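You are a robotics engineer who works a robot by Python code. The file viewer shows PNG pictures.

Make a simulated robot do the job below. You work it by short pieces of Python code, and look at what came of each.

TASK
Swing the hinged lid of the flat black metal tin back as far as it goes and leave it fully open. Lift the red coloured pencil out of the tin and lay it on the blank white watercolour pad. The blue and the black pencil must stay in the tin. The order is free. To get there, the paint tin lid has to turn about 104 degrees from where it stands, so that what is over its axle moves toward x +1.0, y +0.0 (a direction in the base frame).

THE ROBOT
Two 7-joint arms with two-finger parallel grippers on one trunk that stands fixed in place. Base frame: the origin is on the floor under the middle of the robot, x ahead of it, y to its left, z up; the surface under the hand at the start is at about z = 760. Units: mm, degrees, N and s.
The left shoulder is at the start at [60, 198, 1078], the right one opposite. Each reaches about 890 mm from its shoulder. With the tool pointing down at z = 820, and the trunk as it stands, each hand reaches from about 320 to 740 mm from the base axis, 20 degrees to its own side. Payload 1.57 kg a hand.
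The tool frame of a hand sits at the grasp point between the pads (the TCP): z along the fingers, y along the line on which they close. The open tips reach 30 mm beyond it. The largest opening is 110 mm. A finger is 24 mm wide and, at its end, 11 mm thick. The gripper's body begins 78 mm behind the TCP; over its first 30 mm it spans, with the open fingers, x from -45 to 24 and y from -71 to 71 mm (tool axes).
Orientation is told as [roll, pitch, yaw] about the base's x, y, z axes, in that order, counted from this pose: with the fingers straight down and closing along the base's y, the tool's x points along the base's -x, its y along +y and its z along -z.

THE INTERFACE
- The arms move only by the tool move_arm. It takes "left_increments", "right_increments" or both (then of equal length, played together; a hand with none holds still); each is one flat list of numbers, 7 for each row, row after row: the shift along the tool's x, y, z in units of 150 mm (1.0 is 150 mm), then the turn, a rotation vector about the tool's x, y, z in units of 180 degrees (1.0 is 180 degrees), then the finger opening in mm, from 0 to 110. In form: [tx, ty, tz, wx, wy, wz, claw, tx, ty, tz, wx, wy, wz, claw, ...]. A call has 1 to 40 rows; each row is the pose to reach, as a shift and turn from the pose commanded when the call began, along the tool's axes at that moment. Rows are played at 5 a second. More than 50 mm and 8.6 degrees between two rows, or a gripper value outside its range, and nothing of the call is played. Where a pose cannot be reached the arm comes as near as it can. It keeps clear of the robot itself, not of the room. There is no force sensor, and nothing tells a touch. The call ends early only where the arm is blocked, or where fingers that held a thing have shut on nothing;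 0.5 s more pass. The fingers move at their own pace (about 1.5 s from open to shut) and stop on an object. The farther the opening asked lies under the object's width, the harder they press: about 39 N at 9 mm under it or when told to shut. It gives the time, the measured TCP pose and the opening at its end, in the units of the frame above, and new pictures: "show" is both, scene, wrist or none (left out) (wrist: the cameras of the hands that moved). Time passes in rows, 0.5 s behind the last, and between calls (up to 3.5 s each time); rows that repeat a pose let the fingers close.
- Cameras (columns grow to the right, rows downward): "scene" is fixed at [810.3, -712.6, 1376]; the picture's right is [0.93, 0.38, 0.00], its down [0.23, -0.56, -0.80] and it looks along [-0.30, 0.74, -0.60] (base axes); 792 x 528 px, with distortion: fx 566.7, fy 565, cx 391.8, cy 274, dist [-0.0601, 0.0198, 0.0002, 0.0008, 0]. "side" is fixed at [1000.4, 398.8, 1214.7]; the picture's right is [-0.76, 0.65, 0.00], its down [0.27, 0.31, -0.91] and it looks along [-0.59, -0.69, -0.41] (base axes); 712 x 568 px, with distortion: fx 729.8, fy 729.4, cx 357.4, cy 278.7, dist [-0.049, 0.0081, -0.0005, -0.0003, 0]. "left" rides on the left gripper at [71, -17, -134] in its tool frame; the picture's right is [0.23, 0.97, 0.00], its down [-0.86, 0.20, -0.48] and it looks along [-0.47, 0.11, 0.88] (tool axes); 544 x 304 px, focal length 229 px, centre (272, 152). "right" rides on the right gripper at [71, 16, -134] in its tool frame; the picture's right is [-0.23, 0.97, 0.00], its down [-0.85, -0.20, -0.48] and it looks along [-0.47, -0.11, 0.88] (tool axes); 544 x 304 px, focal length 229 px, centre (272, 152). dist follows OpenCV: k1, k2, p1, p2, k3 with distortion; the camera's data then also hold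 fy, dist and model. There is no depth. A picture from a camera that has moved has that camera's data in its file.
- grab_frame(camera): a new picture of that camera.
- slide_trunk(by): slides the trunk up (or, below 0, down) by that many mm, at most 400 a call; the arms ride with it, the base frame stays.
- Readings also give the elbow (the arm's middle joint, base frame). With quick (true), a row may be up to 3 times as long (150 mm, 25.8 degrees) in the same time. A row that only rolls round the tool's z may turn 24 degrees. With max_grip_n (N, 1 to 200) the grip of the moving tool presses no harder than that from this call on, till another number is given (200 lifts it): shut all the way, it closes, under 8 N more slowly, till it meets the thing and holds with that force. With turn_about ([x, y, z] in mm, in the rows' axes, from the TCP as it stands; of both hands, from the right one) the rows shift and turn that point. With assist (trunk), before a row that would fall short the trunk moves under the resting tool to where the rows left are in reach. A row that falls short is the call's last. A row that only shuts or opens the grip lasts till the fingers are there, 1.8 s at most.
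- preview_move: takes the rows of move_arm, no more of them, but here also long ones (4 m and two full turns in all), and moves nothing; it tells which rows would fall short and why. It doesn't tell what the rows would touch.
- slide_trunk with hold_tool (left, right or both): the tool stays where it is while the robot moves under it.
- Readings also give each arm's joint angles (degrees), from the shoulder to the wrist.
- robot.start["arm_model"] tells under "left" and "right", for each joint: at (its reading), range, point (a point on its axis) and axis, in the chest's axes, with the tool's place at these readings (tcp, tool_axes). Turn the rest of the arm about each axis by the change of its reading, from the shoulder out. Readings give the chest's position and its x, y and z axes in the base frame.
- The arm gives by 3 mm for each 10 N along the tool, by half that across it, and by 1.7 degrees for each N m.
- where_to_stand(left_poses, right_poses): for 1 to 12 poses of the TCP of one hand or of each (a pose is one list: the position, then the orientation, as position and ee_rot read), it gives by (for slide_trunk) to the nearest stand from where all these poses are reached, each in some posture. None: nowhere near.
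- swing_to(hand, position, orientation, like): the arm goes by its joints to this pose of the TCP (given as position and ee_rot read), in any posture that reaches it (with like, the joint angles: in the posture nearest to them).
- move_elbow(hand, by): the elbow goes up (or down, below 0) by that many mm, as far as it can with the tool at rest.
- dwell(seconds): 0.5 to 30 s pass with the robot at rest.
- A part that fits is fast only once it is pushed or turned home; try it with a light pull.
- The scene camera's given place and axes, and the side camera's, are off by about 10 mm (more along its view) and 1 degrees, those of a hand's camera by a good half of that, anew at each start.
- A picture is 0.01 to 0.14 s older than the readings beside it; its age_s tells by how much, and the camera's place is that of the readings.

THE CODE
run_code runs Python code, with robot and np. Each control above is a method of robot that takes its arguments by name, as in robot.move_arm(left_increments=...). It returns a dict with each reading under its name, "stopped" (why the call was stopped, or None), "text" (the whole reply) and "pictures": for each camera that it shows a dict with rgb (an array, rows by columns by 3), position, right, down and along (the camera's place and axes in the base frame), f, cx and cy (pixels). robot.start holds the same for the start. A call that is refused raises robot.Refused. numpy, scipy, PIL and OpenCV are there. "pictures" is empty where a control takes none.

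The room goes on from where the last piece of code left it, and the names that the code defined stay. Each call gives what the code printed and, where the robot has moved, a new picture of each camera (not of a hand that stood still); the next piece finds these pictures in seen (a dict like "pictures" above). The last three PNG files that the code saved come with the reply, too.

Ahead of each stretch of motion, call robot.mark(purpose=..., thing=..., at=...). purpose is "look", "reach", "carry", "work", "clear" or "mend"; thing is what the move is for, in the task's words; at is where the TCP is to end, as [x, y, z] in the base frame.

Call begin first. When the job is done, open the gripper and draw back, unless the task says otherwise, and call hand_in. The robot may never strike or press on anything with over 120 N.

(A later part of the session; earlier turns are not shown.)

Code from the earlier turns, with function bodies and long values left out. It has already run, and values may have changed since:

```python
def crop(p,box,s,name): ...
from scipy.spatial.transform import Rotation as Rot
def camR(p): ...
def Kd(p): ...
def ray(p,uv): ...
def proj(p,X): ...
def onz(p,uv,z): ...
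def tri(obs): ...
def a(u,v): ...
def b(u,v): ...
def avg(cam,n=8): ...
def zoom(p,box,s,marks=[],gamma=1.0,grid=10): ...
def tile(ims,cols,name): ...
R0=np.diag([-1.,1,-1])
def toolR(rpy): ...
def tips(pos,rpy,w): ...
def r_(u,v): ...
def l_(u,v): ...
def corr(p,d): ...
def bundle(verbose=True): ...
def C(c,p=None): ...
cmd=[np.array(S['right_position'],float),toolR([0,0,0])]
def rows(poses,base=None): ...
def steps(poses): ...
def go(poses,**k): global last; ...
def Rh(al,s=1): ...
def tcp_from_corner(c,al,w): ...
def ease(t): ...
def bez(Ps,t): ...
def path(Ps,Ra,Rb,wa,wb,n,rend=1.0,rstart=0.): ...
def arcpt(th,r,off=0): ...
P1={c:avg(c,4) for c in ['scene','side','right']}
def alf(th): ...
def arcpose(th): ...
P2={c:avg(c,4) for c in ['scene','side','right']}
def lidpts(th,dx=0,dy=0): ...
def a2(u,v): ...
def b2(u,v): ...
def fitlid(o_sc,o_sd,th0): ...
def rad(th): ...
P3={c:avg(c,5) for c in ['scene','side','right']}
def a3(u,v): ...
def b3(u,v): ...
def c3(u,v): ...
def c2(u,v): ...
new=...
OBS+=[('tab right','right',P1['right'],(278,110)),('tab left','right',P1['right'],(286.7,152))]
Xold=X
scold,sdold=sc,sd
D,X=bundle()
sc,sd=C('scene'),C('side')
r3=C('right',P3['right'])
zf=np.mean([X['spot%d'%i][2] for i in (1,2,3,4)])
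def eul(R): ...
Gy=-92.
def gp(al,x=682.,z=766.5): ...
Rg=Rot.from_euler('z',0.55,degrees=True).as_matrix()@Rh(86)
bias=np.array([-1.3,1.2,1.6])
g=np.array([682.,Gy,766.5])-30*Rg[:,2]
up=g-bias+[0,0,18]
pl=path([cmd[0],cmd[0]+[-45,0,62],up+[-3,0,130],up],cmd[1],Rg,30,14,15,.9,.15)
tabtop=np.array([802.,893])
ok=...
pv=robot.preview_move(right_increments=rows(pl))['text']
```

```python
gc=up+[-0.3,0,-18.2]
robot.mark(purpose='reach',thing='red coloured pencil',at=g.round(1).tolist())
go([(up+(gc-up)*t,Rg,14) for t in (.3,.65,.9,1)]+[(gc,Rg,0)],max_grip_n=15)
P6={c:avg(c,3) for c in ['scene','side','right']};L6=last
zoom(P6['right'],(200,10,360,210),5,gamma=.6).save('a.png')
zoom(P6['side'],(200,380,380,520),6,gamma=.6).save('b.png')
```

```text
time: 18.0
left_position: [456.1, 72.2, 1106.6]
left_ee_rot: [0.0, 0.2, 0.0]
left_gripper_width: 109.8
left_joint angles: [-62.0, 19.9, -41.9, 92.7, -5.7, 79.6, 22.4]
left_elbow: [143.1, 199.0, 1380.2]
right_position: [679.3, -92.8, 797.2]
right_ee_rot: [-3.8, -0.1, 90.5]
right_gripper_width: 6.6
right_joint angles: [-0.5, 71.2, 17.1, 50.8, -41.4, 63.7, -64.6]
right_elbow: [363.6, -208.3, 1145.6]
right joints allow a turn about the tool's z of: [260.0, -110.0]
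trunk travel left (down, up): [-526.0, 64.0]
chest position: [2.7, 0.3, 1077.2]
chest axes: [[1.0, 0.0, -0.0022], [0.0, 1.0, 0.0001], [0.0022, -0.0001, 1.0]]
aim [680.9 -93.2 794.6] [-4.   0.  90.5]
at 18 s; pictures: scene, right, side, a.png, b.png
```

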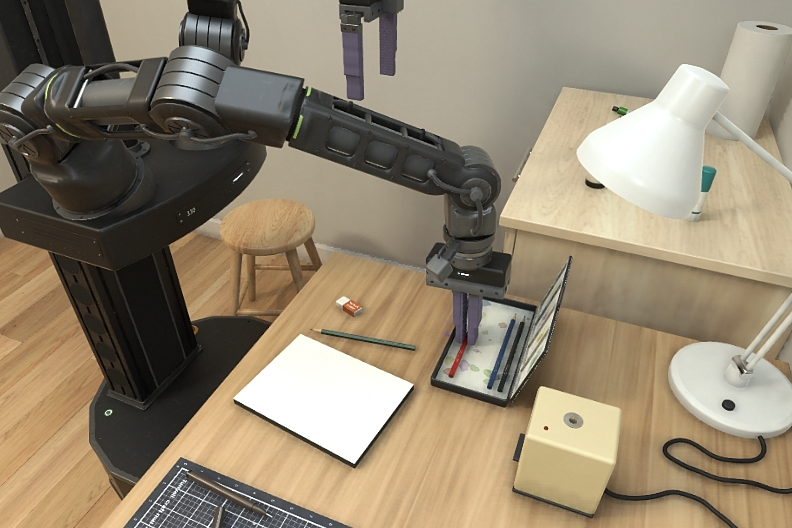

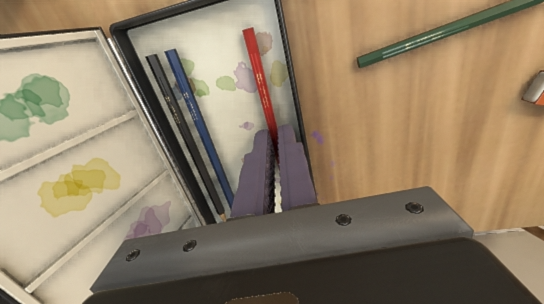

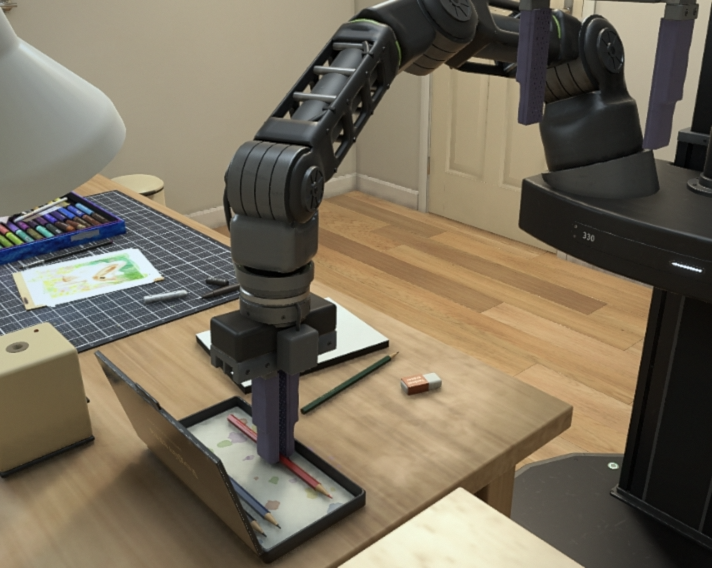

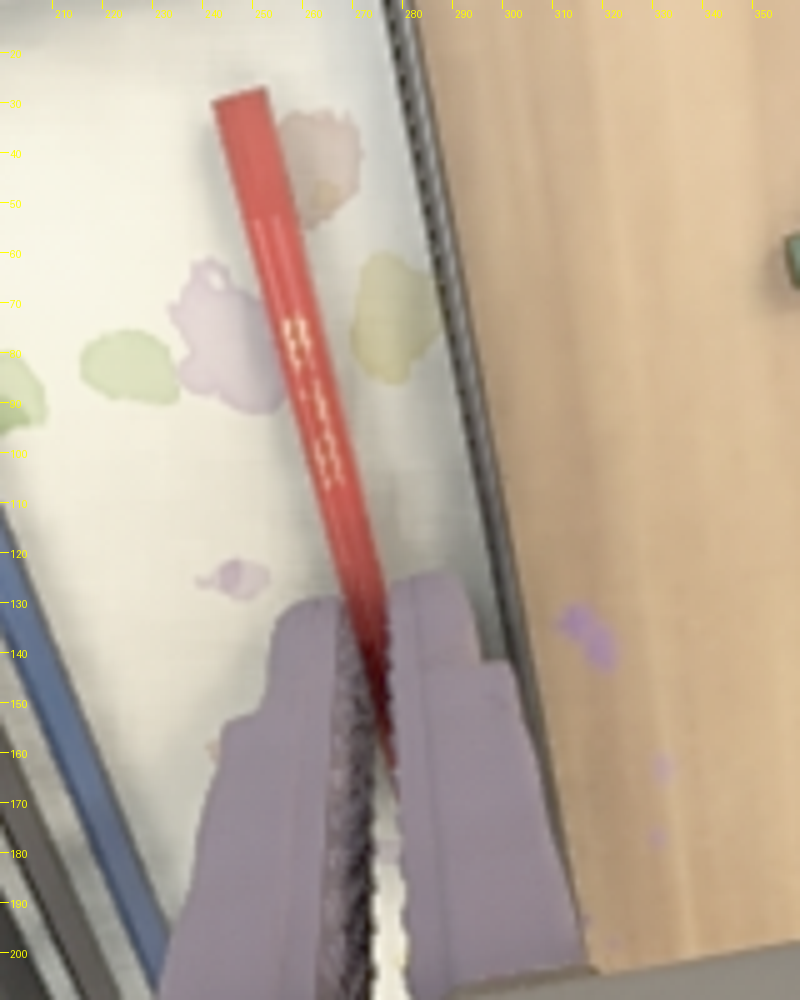

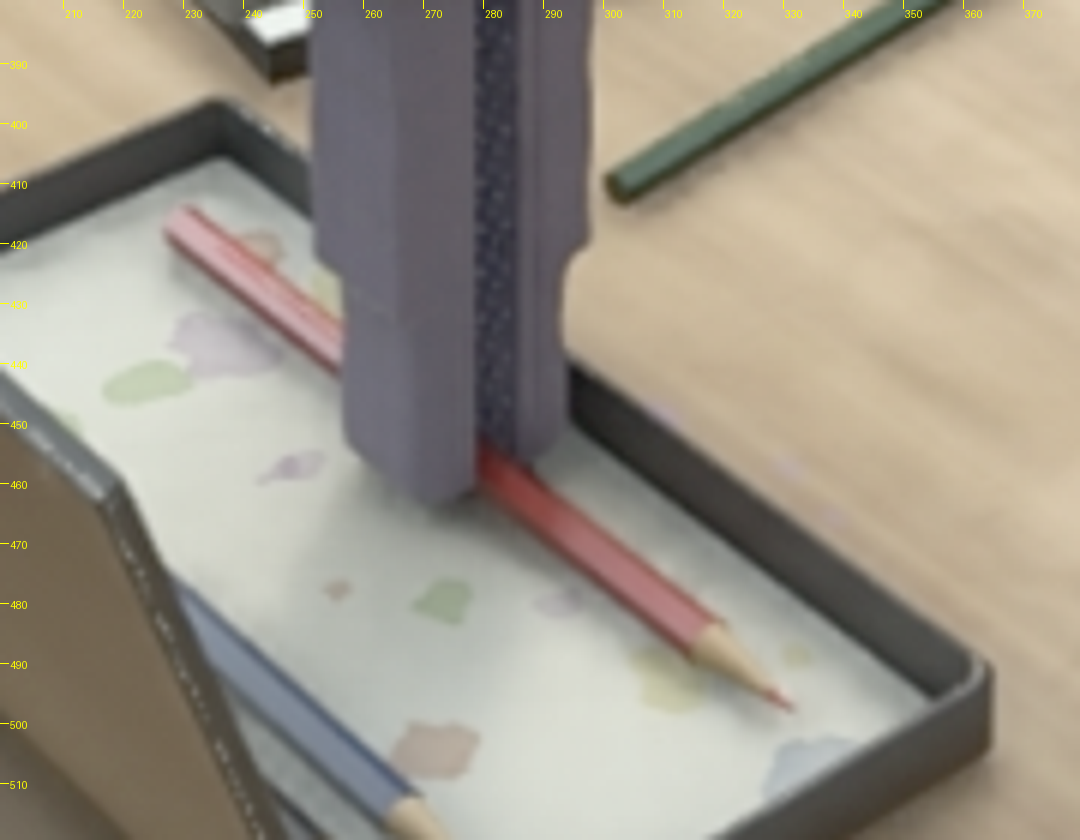

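```python
padc=np.mean([X['pad%d'%i] for i in (1,2,3,4)],0)
yaw=18.
Rp=Rot.from_euler('z',yaw-90.55,degrees=True).as_matrix()@Rg
pc=(X['red tip']+X['red end'])/2
rel=Rg.T@(pc-np.array(L6['right_position']))
place=np.array([padc[0],padc[1],pc[2]+padc[2]-zf])-Rp@rel
plc=place-np.array([-1,0.8,1.5])+[0,0,.2]
c0=cmd[0].copy()
pl=path([c0,c0+[0,0,60],c0+[-5,0,90],plc+[10,10,95],plc+[0,0,45],plc],Rg,Rp,0,0,22,.85,.2)
for p,R,w in pl: print(p,round(eul(R)[2]))
pv=robot.preview_move(right_increments=rows(pl))['text'];print(steps(pl),pv,place)
if pv.startswith('every'):
    robot.mark(purpose='carry',thing='red coloured pencil',at=place.round(1).tolist())
    go(pl)
    P7={c:avg(c,3) for c in ['scene','side','right']};L7=last
    zoom(P7['right'],(200,10,360,210),5,gamma=1).save('a.png')
    zoom(P7['side'],(190,280,400,400),6,gamma=1).save('b.png')
```

```text
[680.9 -93.2 796.4] 91
[680.9 -93.2 801.5] 91
[680.6 -93.4 809.1] 91
[679.8 -94.2 818.6] 91
[677.6 -96.3 829.1] 90
[ 673.3 -100.9  839.8] 88
[ 666.1 -108.8  850.1] 84
[ 655.2 -120.9  859. ] 79
[ 640.9 -137.2  866. ] 73
[ 623.7 -156.9  870.5] 66
[ 604.8 -178.7  872.2] 58
[ 585.8 -200.8  870.7] 51
[ 568.2 -221.2  866.3] 43
[ 553.4 -238.4  859.4] 36
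[ 542.  -251.6  850.5] 30
[ 534.2 -260.6  840.5] 25
[ 529.4 -266.1  830.3] 21
[ 526.9 -268.9  820.8] 19
[ 525.9 -270.1  812.7] 18
[ 525.6 -270.4  806.5] 18
[ 525.5 -270.5  802.6] 18
[ 525.5 -270.5  801.3] 18
(np.float64(29.137023230370517), np.float64(7.5973626354085075)) every row is in reach [ 524.5 -269.7  802.6]
time: 22.4
left_position: [455.9, 71.8, 1106.7]
left_ee_rot: [0.1, 0.2, 0.0]
left_gripper_width: 109.8
left_joint angles: [-62.0, 19.9, -41.9, 92.7, -5.6, 79.6, 22.4]
left_elbow: [141.8, 195.8, 1377.2]
right_position: [524.1, -271.7, 803.1]
right_ee_rot: [-3.7, 0.4, 18.1]
right_gripper_width: 6.6
right_joint angles: [7.9, 37.7, 0.2, 101.6, -36.5, 42.2, 1.9]
right_elbow: [275.1, -301.4, 1275.3]
right joints allow a turn about the tool's z of: [240.0, -190.0]
trunk travel left (down, up): [-526.0, 64.0]
chest position: [2.2, -0.1, 1077.3]
chest axes: [[1.0, 0.0, -0.0016], [0.0, 1.0, 0.0005], [0.0016, -0.0005, 1.0]]
aim [ 525.5 -270.5  801.3] [-4.  0. 18.]
at 22 s; pictures: scene, right, side, a.png, b.png
```

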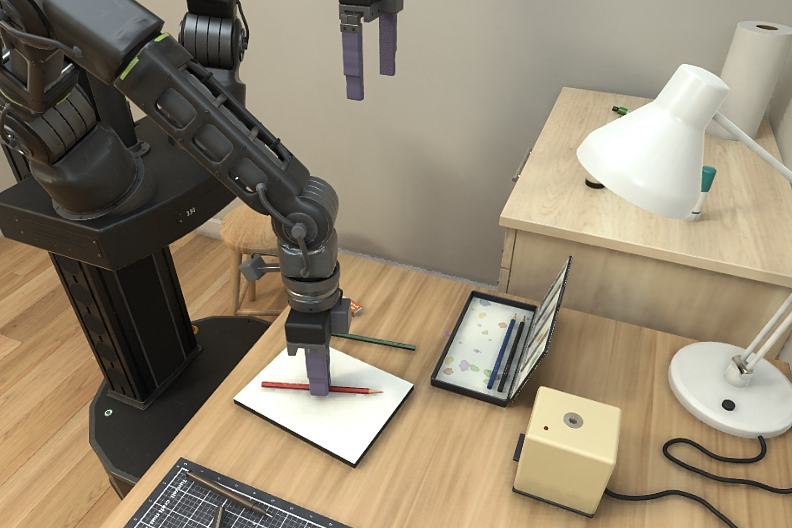

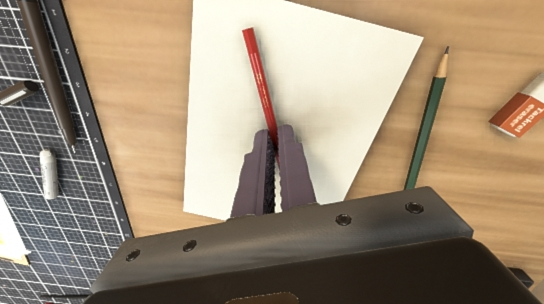

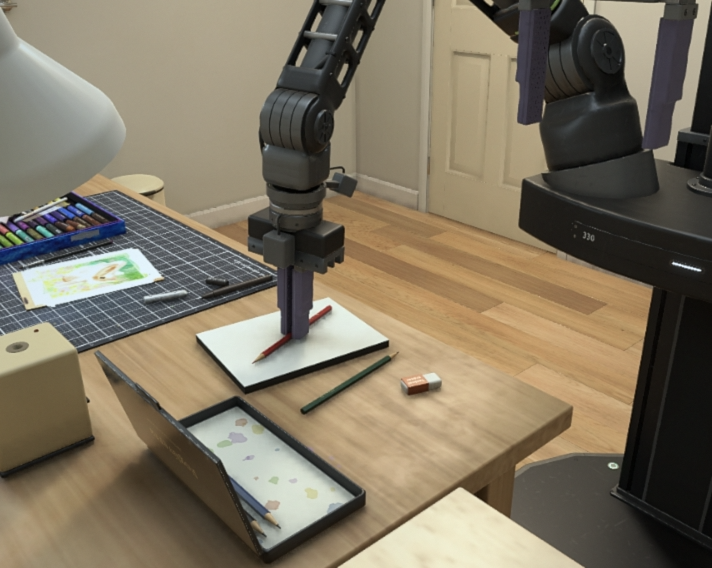

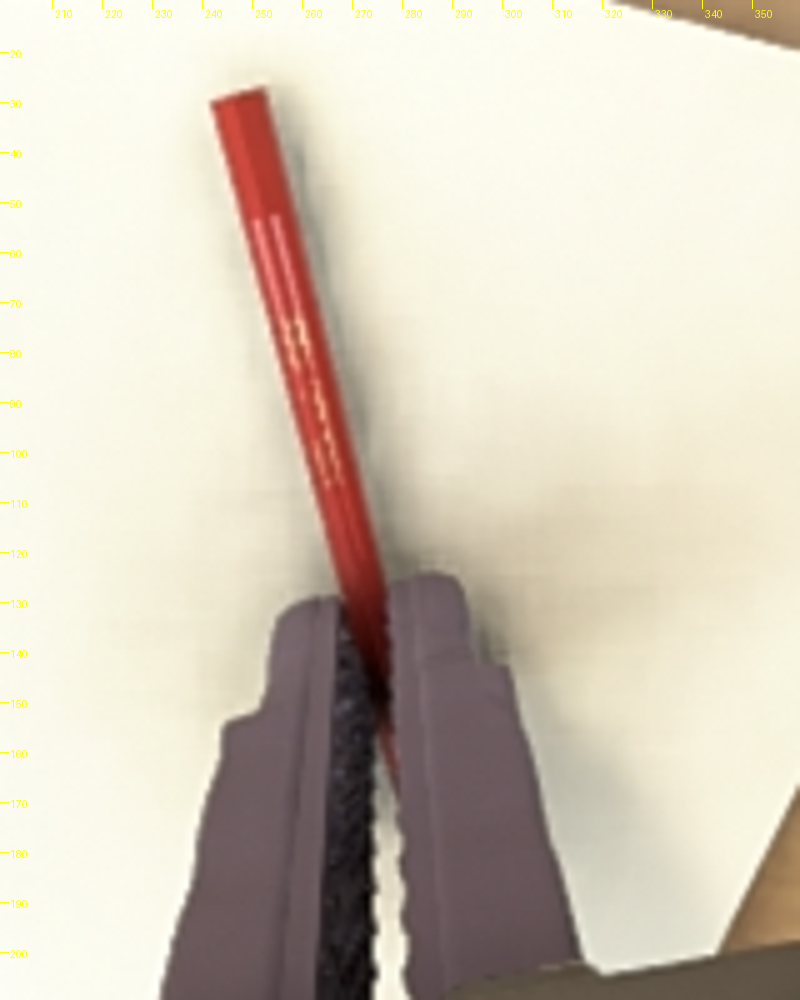

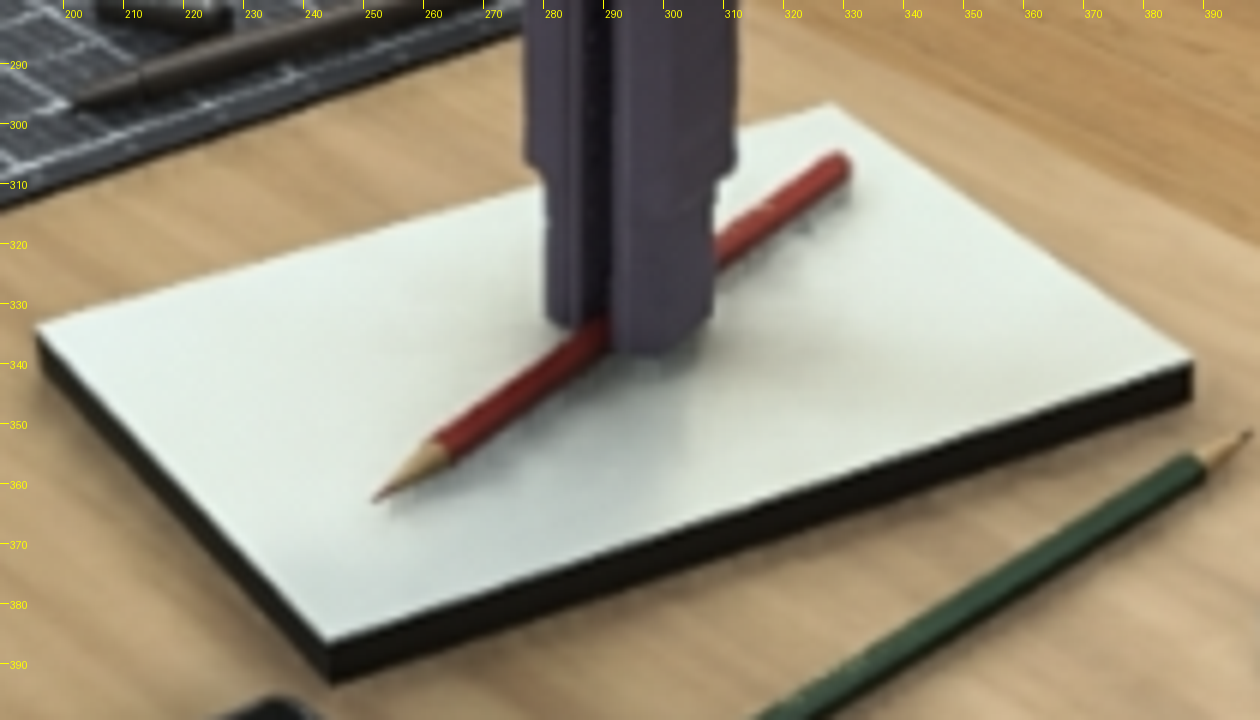

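```python
def redline(p,q,box):
    im=p['rgb'].astype(float);pts_=[]
    for u in box[0]:
        col=im[box[1]:box[2],u];w=np.clip(1-col[:,1]/np.percentile(col[:,1],75)-.25,0,None)*((col[:,0]-col[:,1])>20)
        if w.sum()>.5: pts_.append((u,box[1]+(w*np.arange(len(w))).sum()/w.sum()))
    return pts_
ps=redline(P7['scene'],sc,(list(range(266,300))+list(range(335,366)),378,396))
N=np.linalg.svd(np.array([ray(sc,uv)[1] for uv in ps]))[2][-1]
for uv in [(251.5,362.8),(262,354.8),(275,345.3),(315,317),(329,307)]:
    o,v=ray(sd,uv);print(o+v*((sc['position']-o)@N)/(v@N))
print(padc)
```

```text
[ 607.9 -242.7  774.9]
[ 588.3 -249.5  775.2]
[ 563.3 -257.9  775.4]
[ 479.4 -285.5  775.3]
[ 446.9 -296.2  775.3]
[ 530.2 -270.1  770.6]
at 22 s; pictures: none, as the robot has not moved
```

```python
dn=cmd[0]+[0,0,-1]
go([(dn,Rp,0)])
end=dn+[-50,-20,150]
robot.mark(purpose='clear',thing='red coloured pencil',at=end.round(1).tolist())
pl=[(dn,Rp,26)]+path([dn,dn+[0,0,70],end],Rp,Rp,26,70,9)
go(pl)
P8={c:avg(c,4) for c in ['scene','side','right']}
Xn=X;X=Xold;Y=lidpts(105,3.7,-.5)[:6];X=Xn
zoom(P8['scene'],(220,240,600,480),4,proj(scold,Y),gamma=.8,grid=0).save('a.png')
zoom(P8['side'],(80,280,450,568),4,proj(sdold,Y),gamma=.8,grid=0).save('b.png')
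```

```text
time: 22.7
left_position: [455.9, 71.9, 1106.6]
left_ee_rot: [0.1, 0.2, 0.0]
left_gripper_width: 109.8
left_joint angles: [-61.9, 20.0, -41.9, 92.7, -5.6, 79.6, 22.3]
left_elbow: [141.8, 195.8, 1377.2]
right_position: [524.1, -271.9, 802.9]
right_ee_rot: [-3.7, 0.1, 18.0]
right_gripper_width: 6.6
right_joint angles: [7.9, 37.7, 0.2, 101.8, -36.5, 42.0, 1.8]
right_elbow: [275.1, -301.4, 1275.3]
right joints allow a turn about the tool's z of: [240.0, -190.0]
trunk travel left (down, up): [-526.0, 64.0]
chest position: [2.1, -0.1, 1077.3]
chest axes: [[1.0, 0.0, -0.0016], [0.0, 1.0, 0.0004], [0.0016, -0.0004, 1.0]]
aim [ 525.5 -270.5  800.3] [-4.  0. 18.]
time: 25.8
left_position: [456.0, 71.7, 1106.6]
left_ee_rot: [0.1, 0.2, 0.0]
left_gripper_width: 109.8
left_joint angles: [-61.9, 20.0, -41.9, 92.6, -5.6, 79.6, 22.3]
left_elbow: [143.6, 199.0, 1375.4]
right_position: [475.6, -290.2, 951.9]
right_ee_rot: [-4.1, 0.1, 18.2]
right_gripper_width: 71.1
right_joint angles: [7.1, 14.1, 3.4, 109.2, -29.8, 57.4, -5.8]
right_elbow: [171.6, -307.1, 1345.7]
right joints allow a turn about the tool's z of: [180.0, -170.0]
trunk travel left (down, up): [-526.0, 64.0]
chest position: [2.0, -0.2, 1077.3]
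chest axes: [[1.0, 0.0, -0.0015], [0.0, 1.0, 0.0006], [0.0015, -0.0006, 1.0]]
aim [ 475.5 -290.5  950.3] [-4.  0. 18.]
at 26 s; pictures: scene, right, side, a.png, b.png
```

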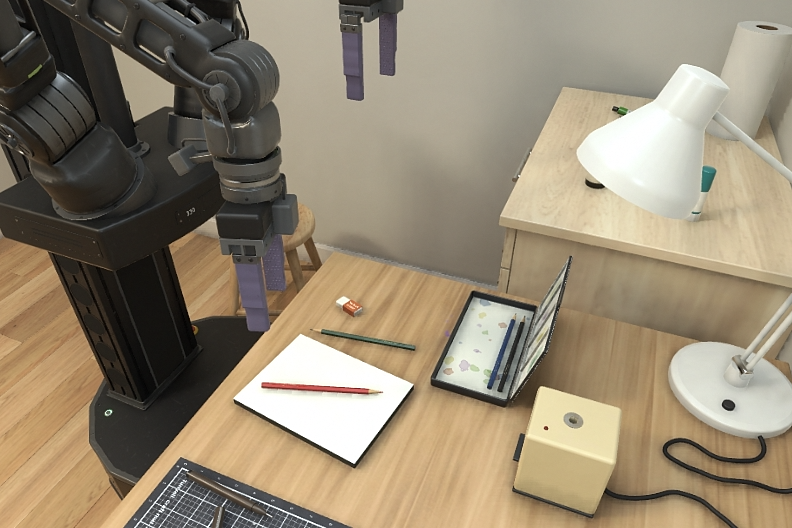

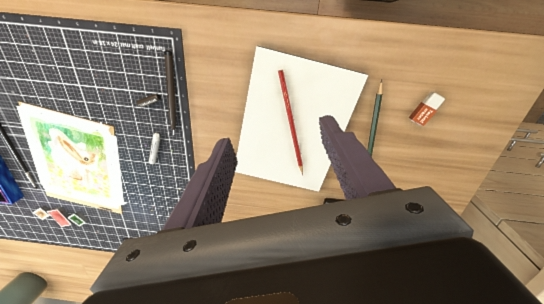

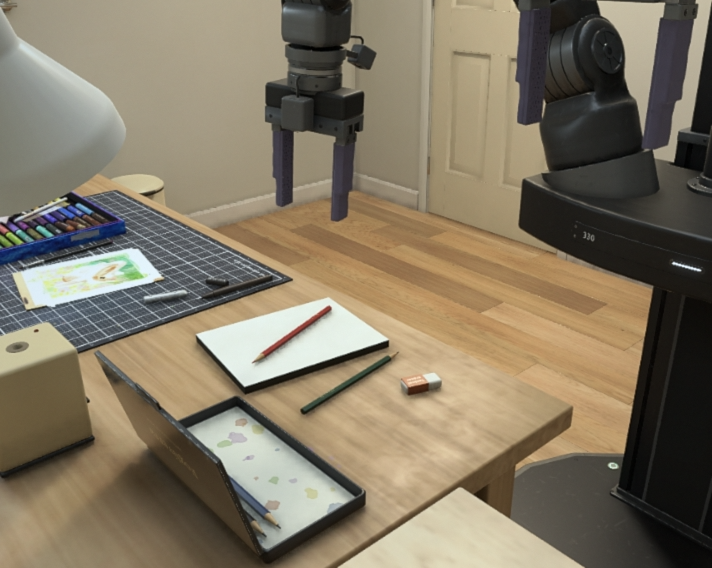

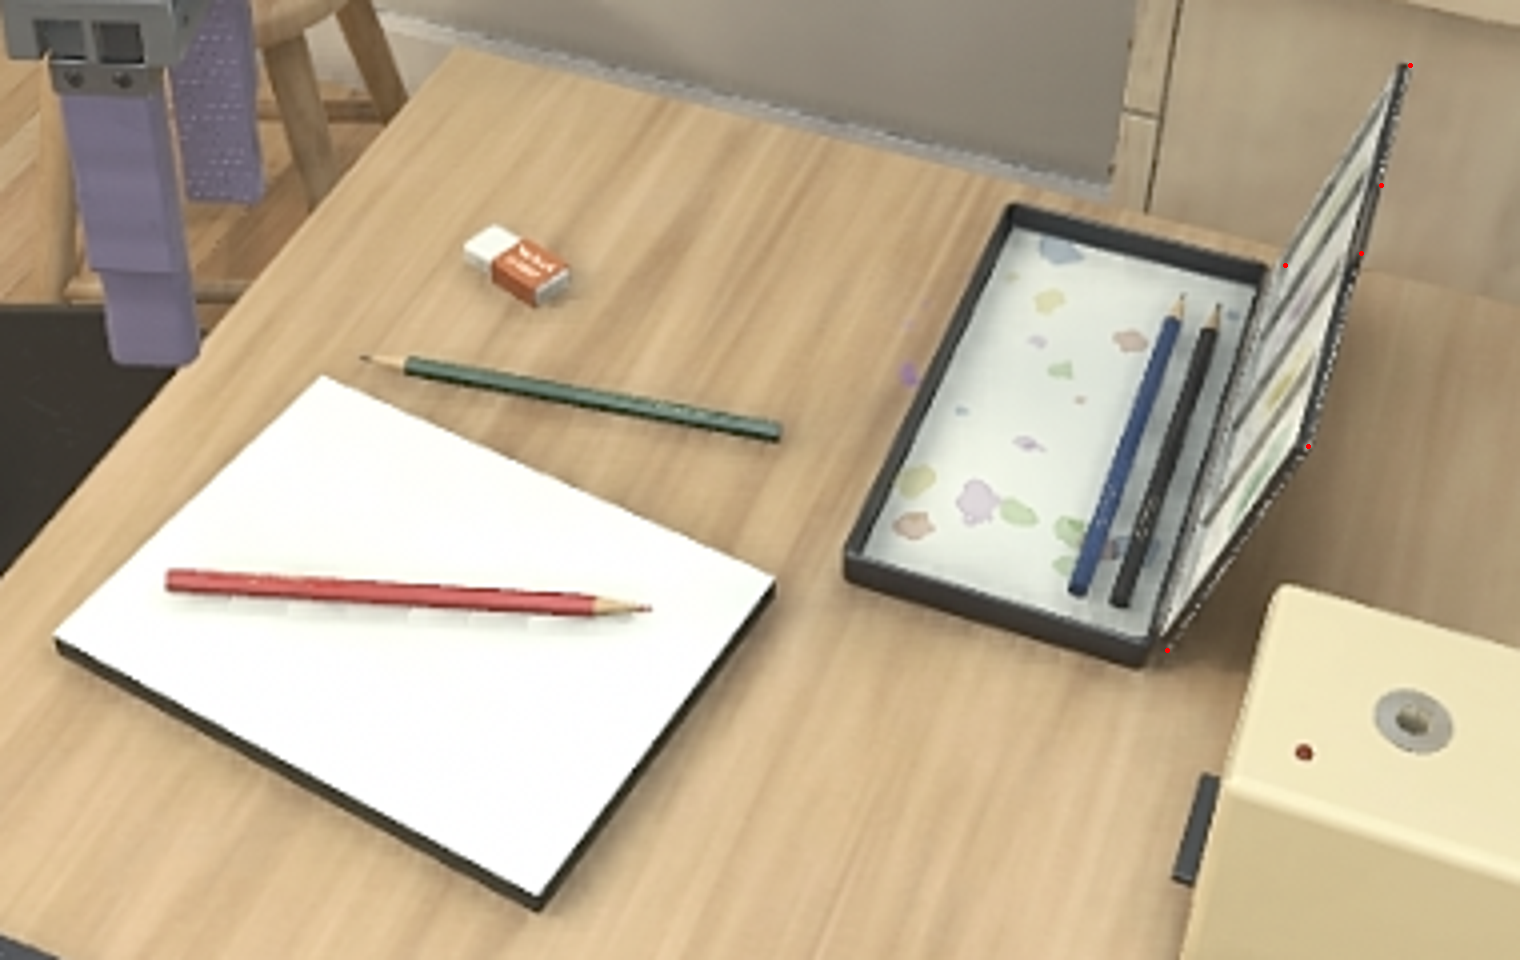

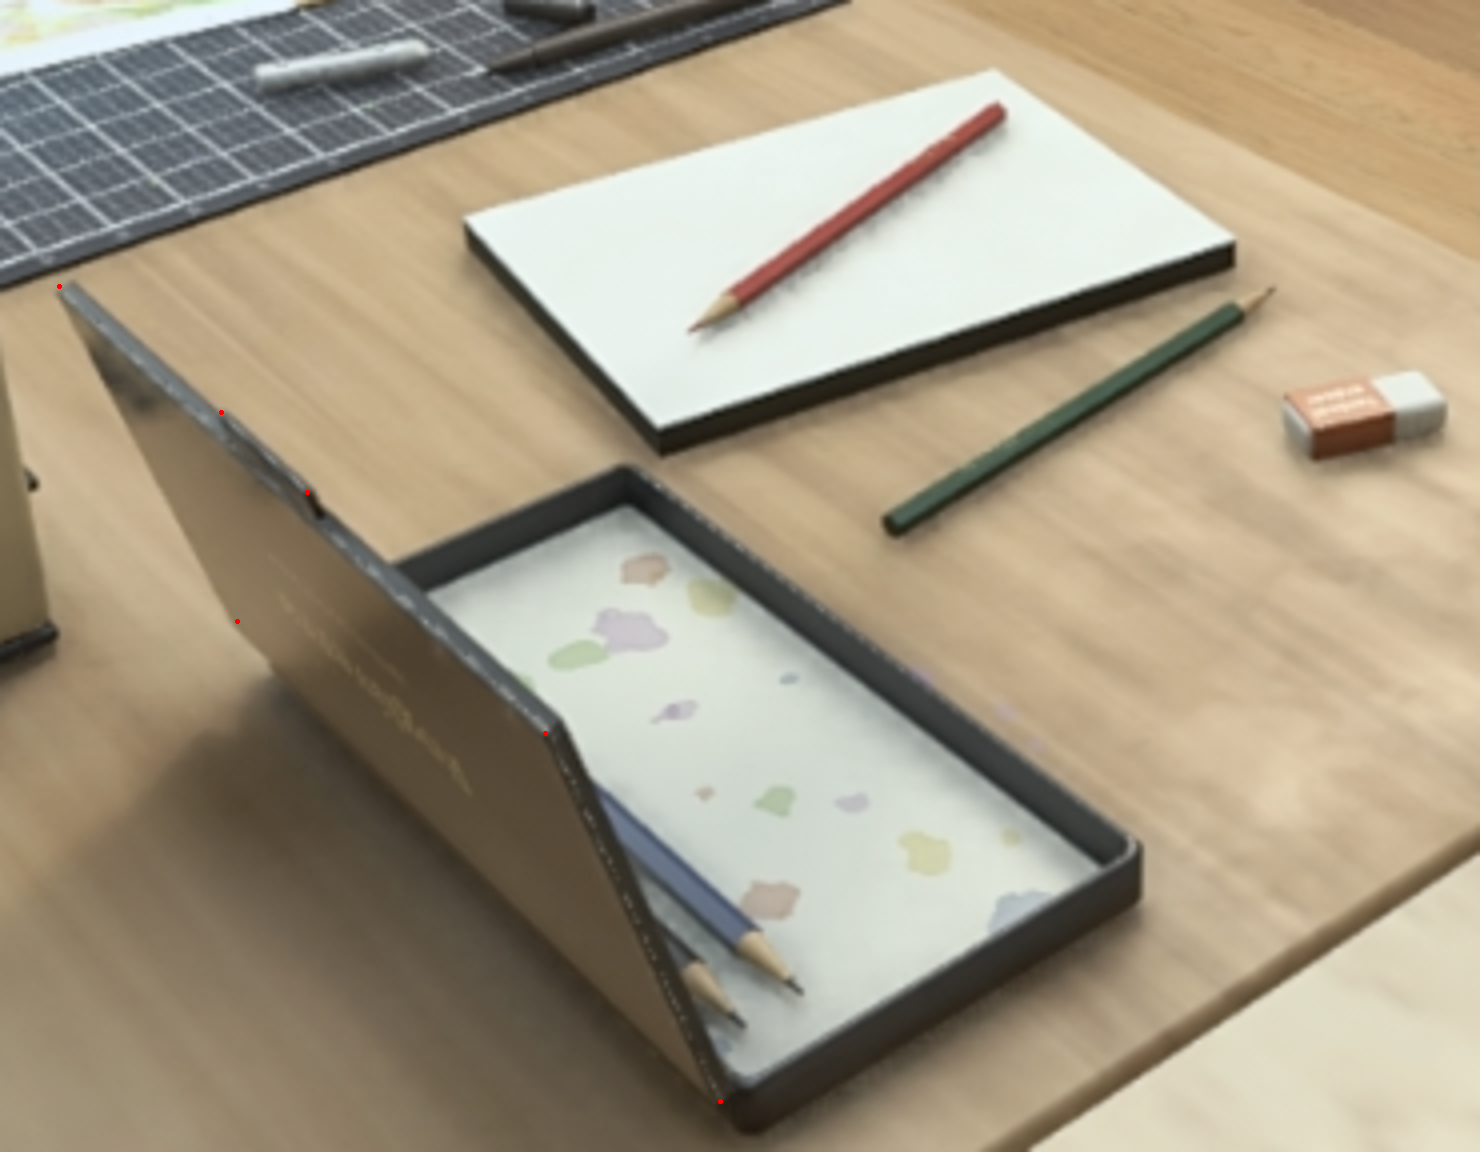

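Request:
hand_in()

```text
Handed in.
```

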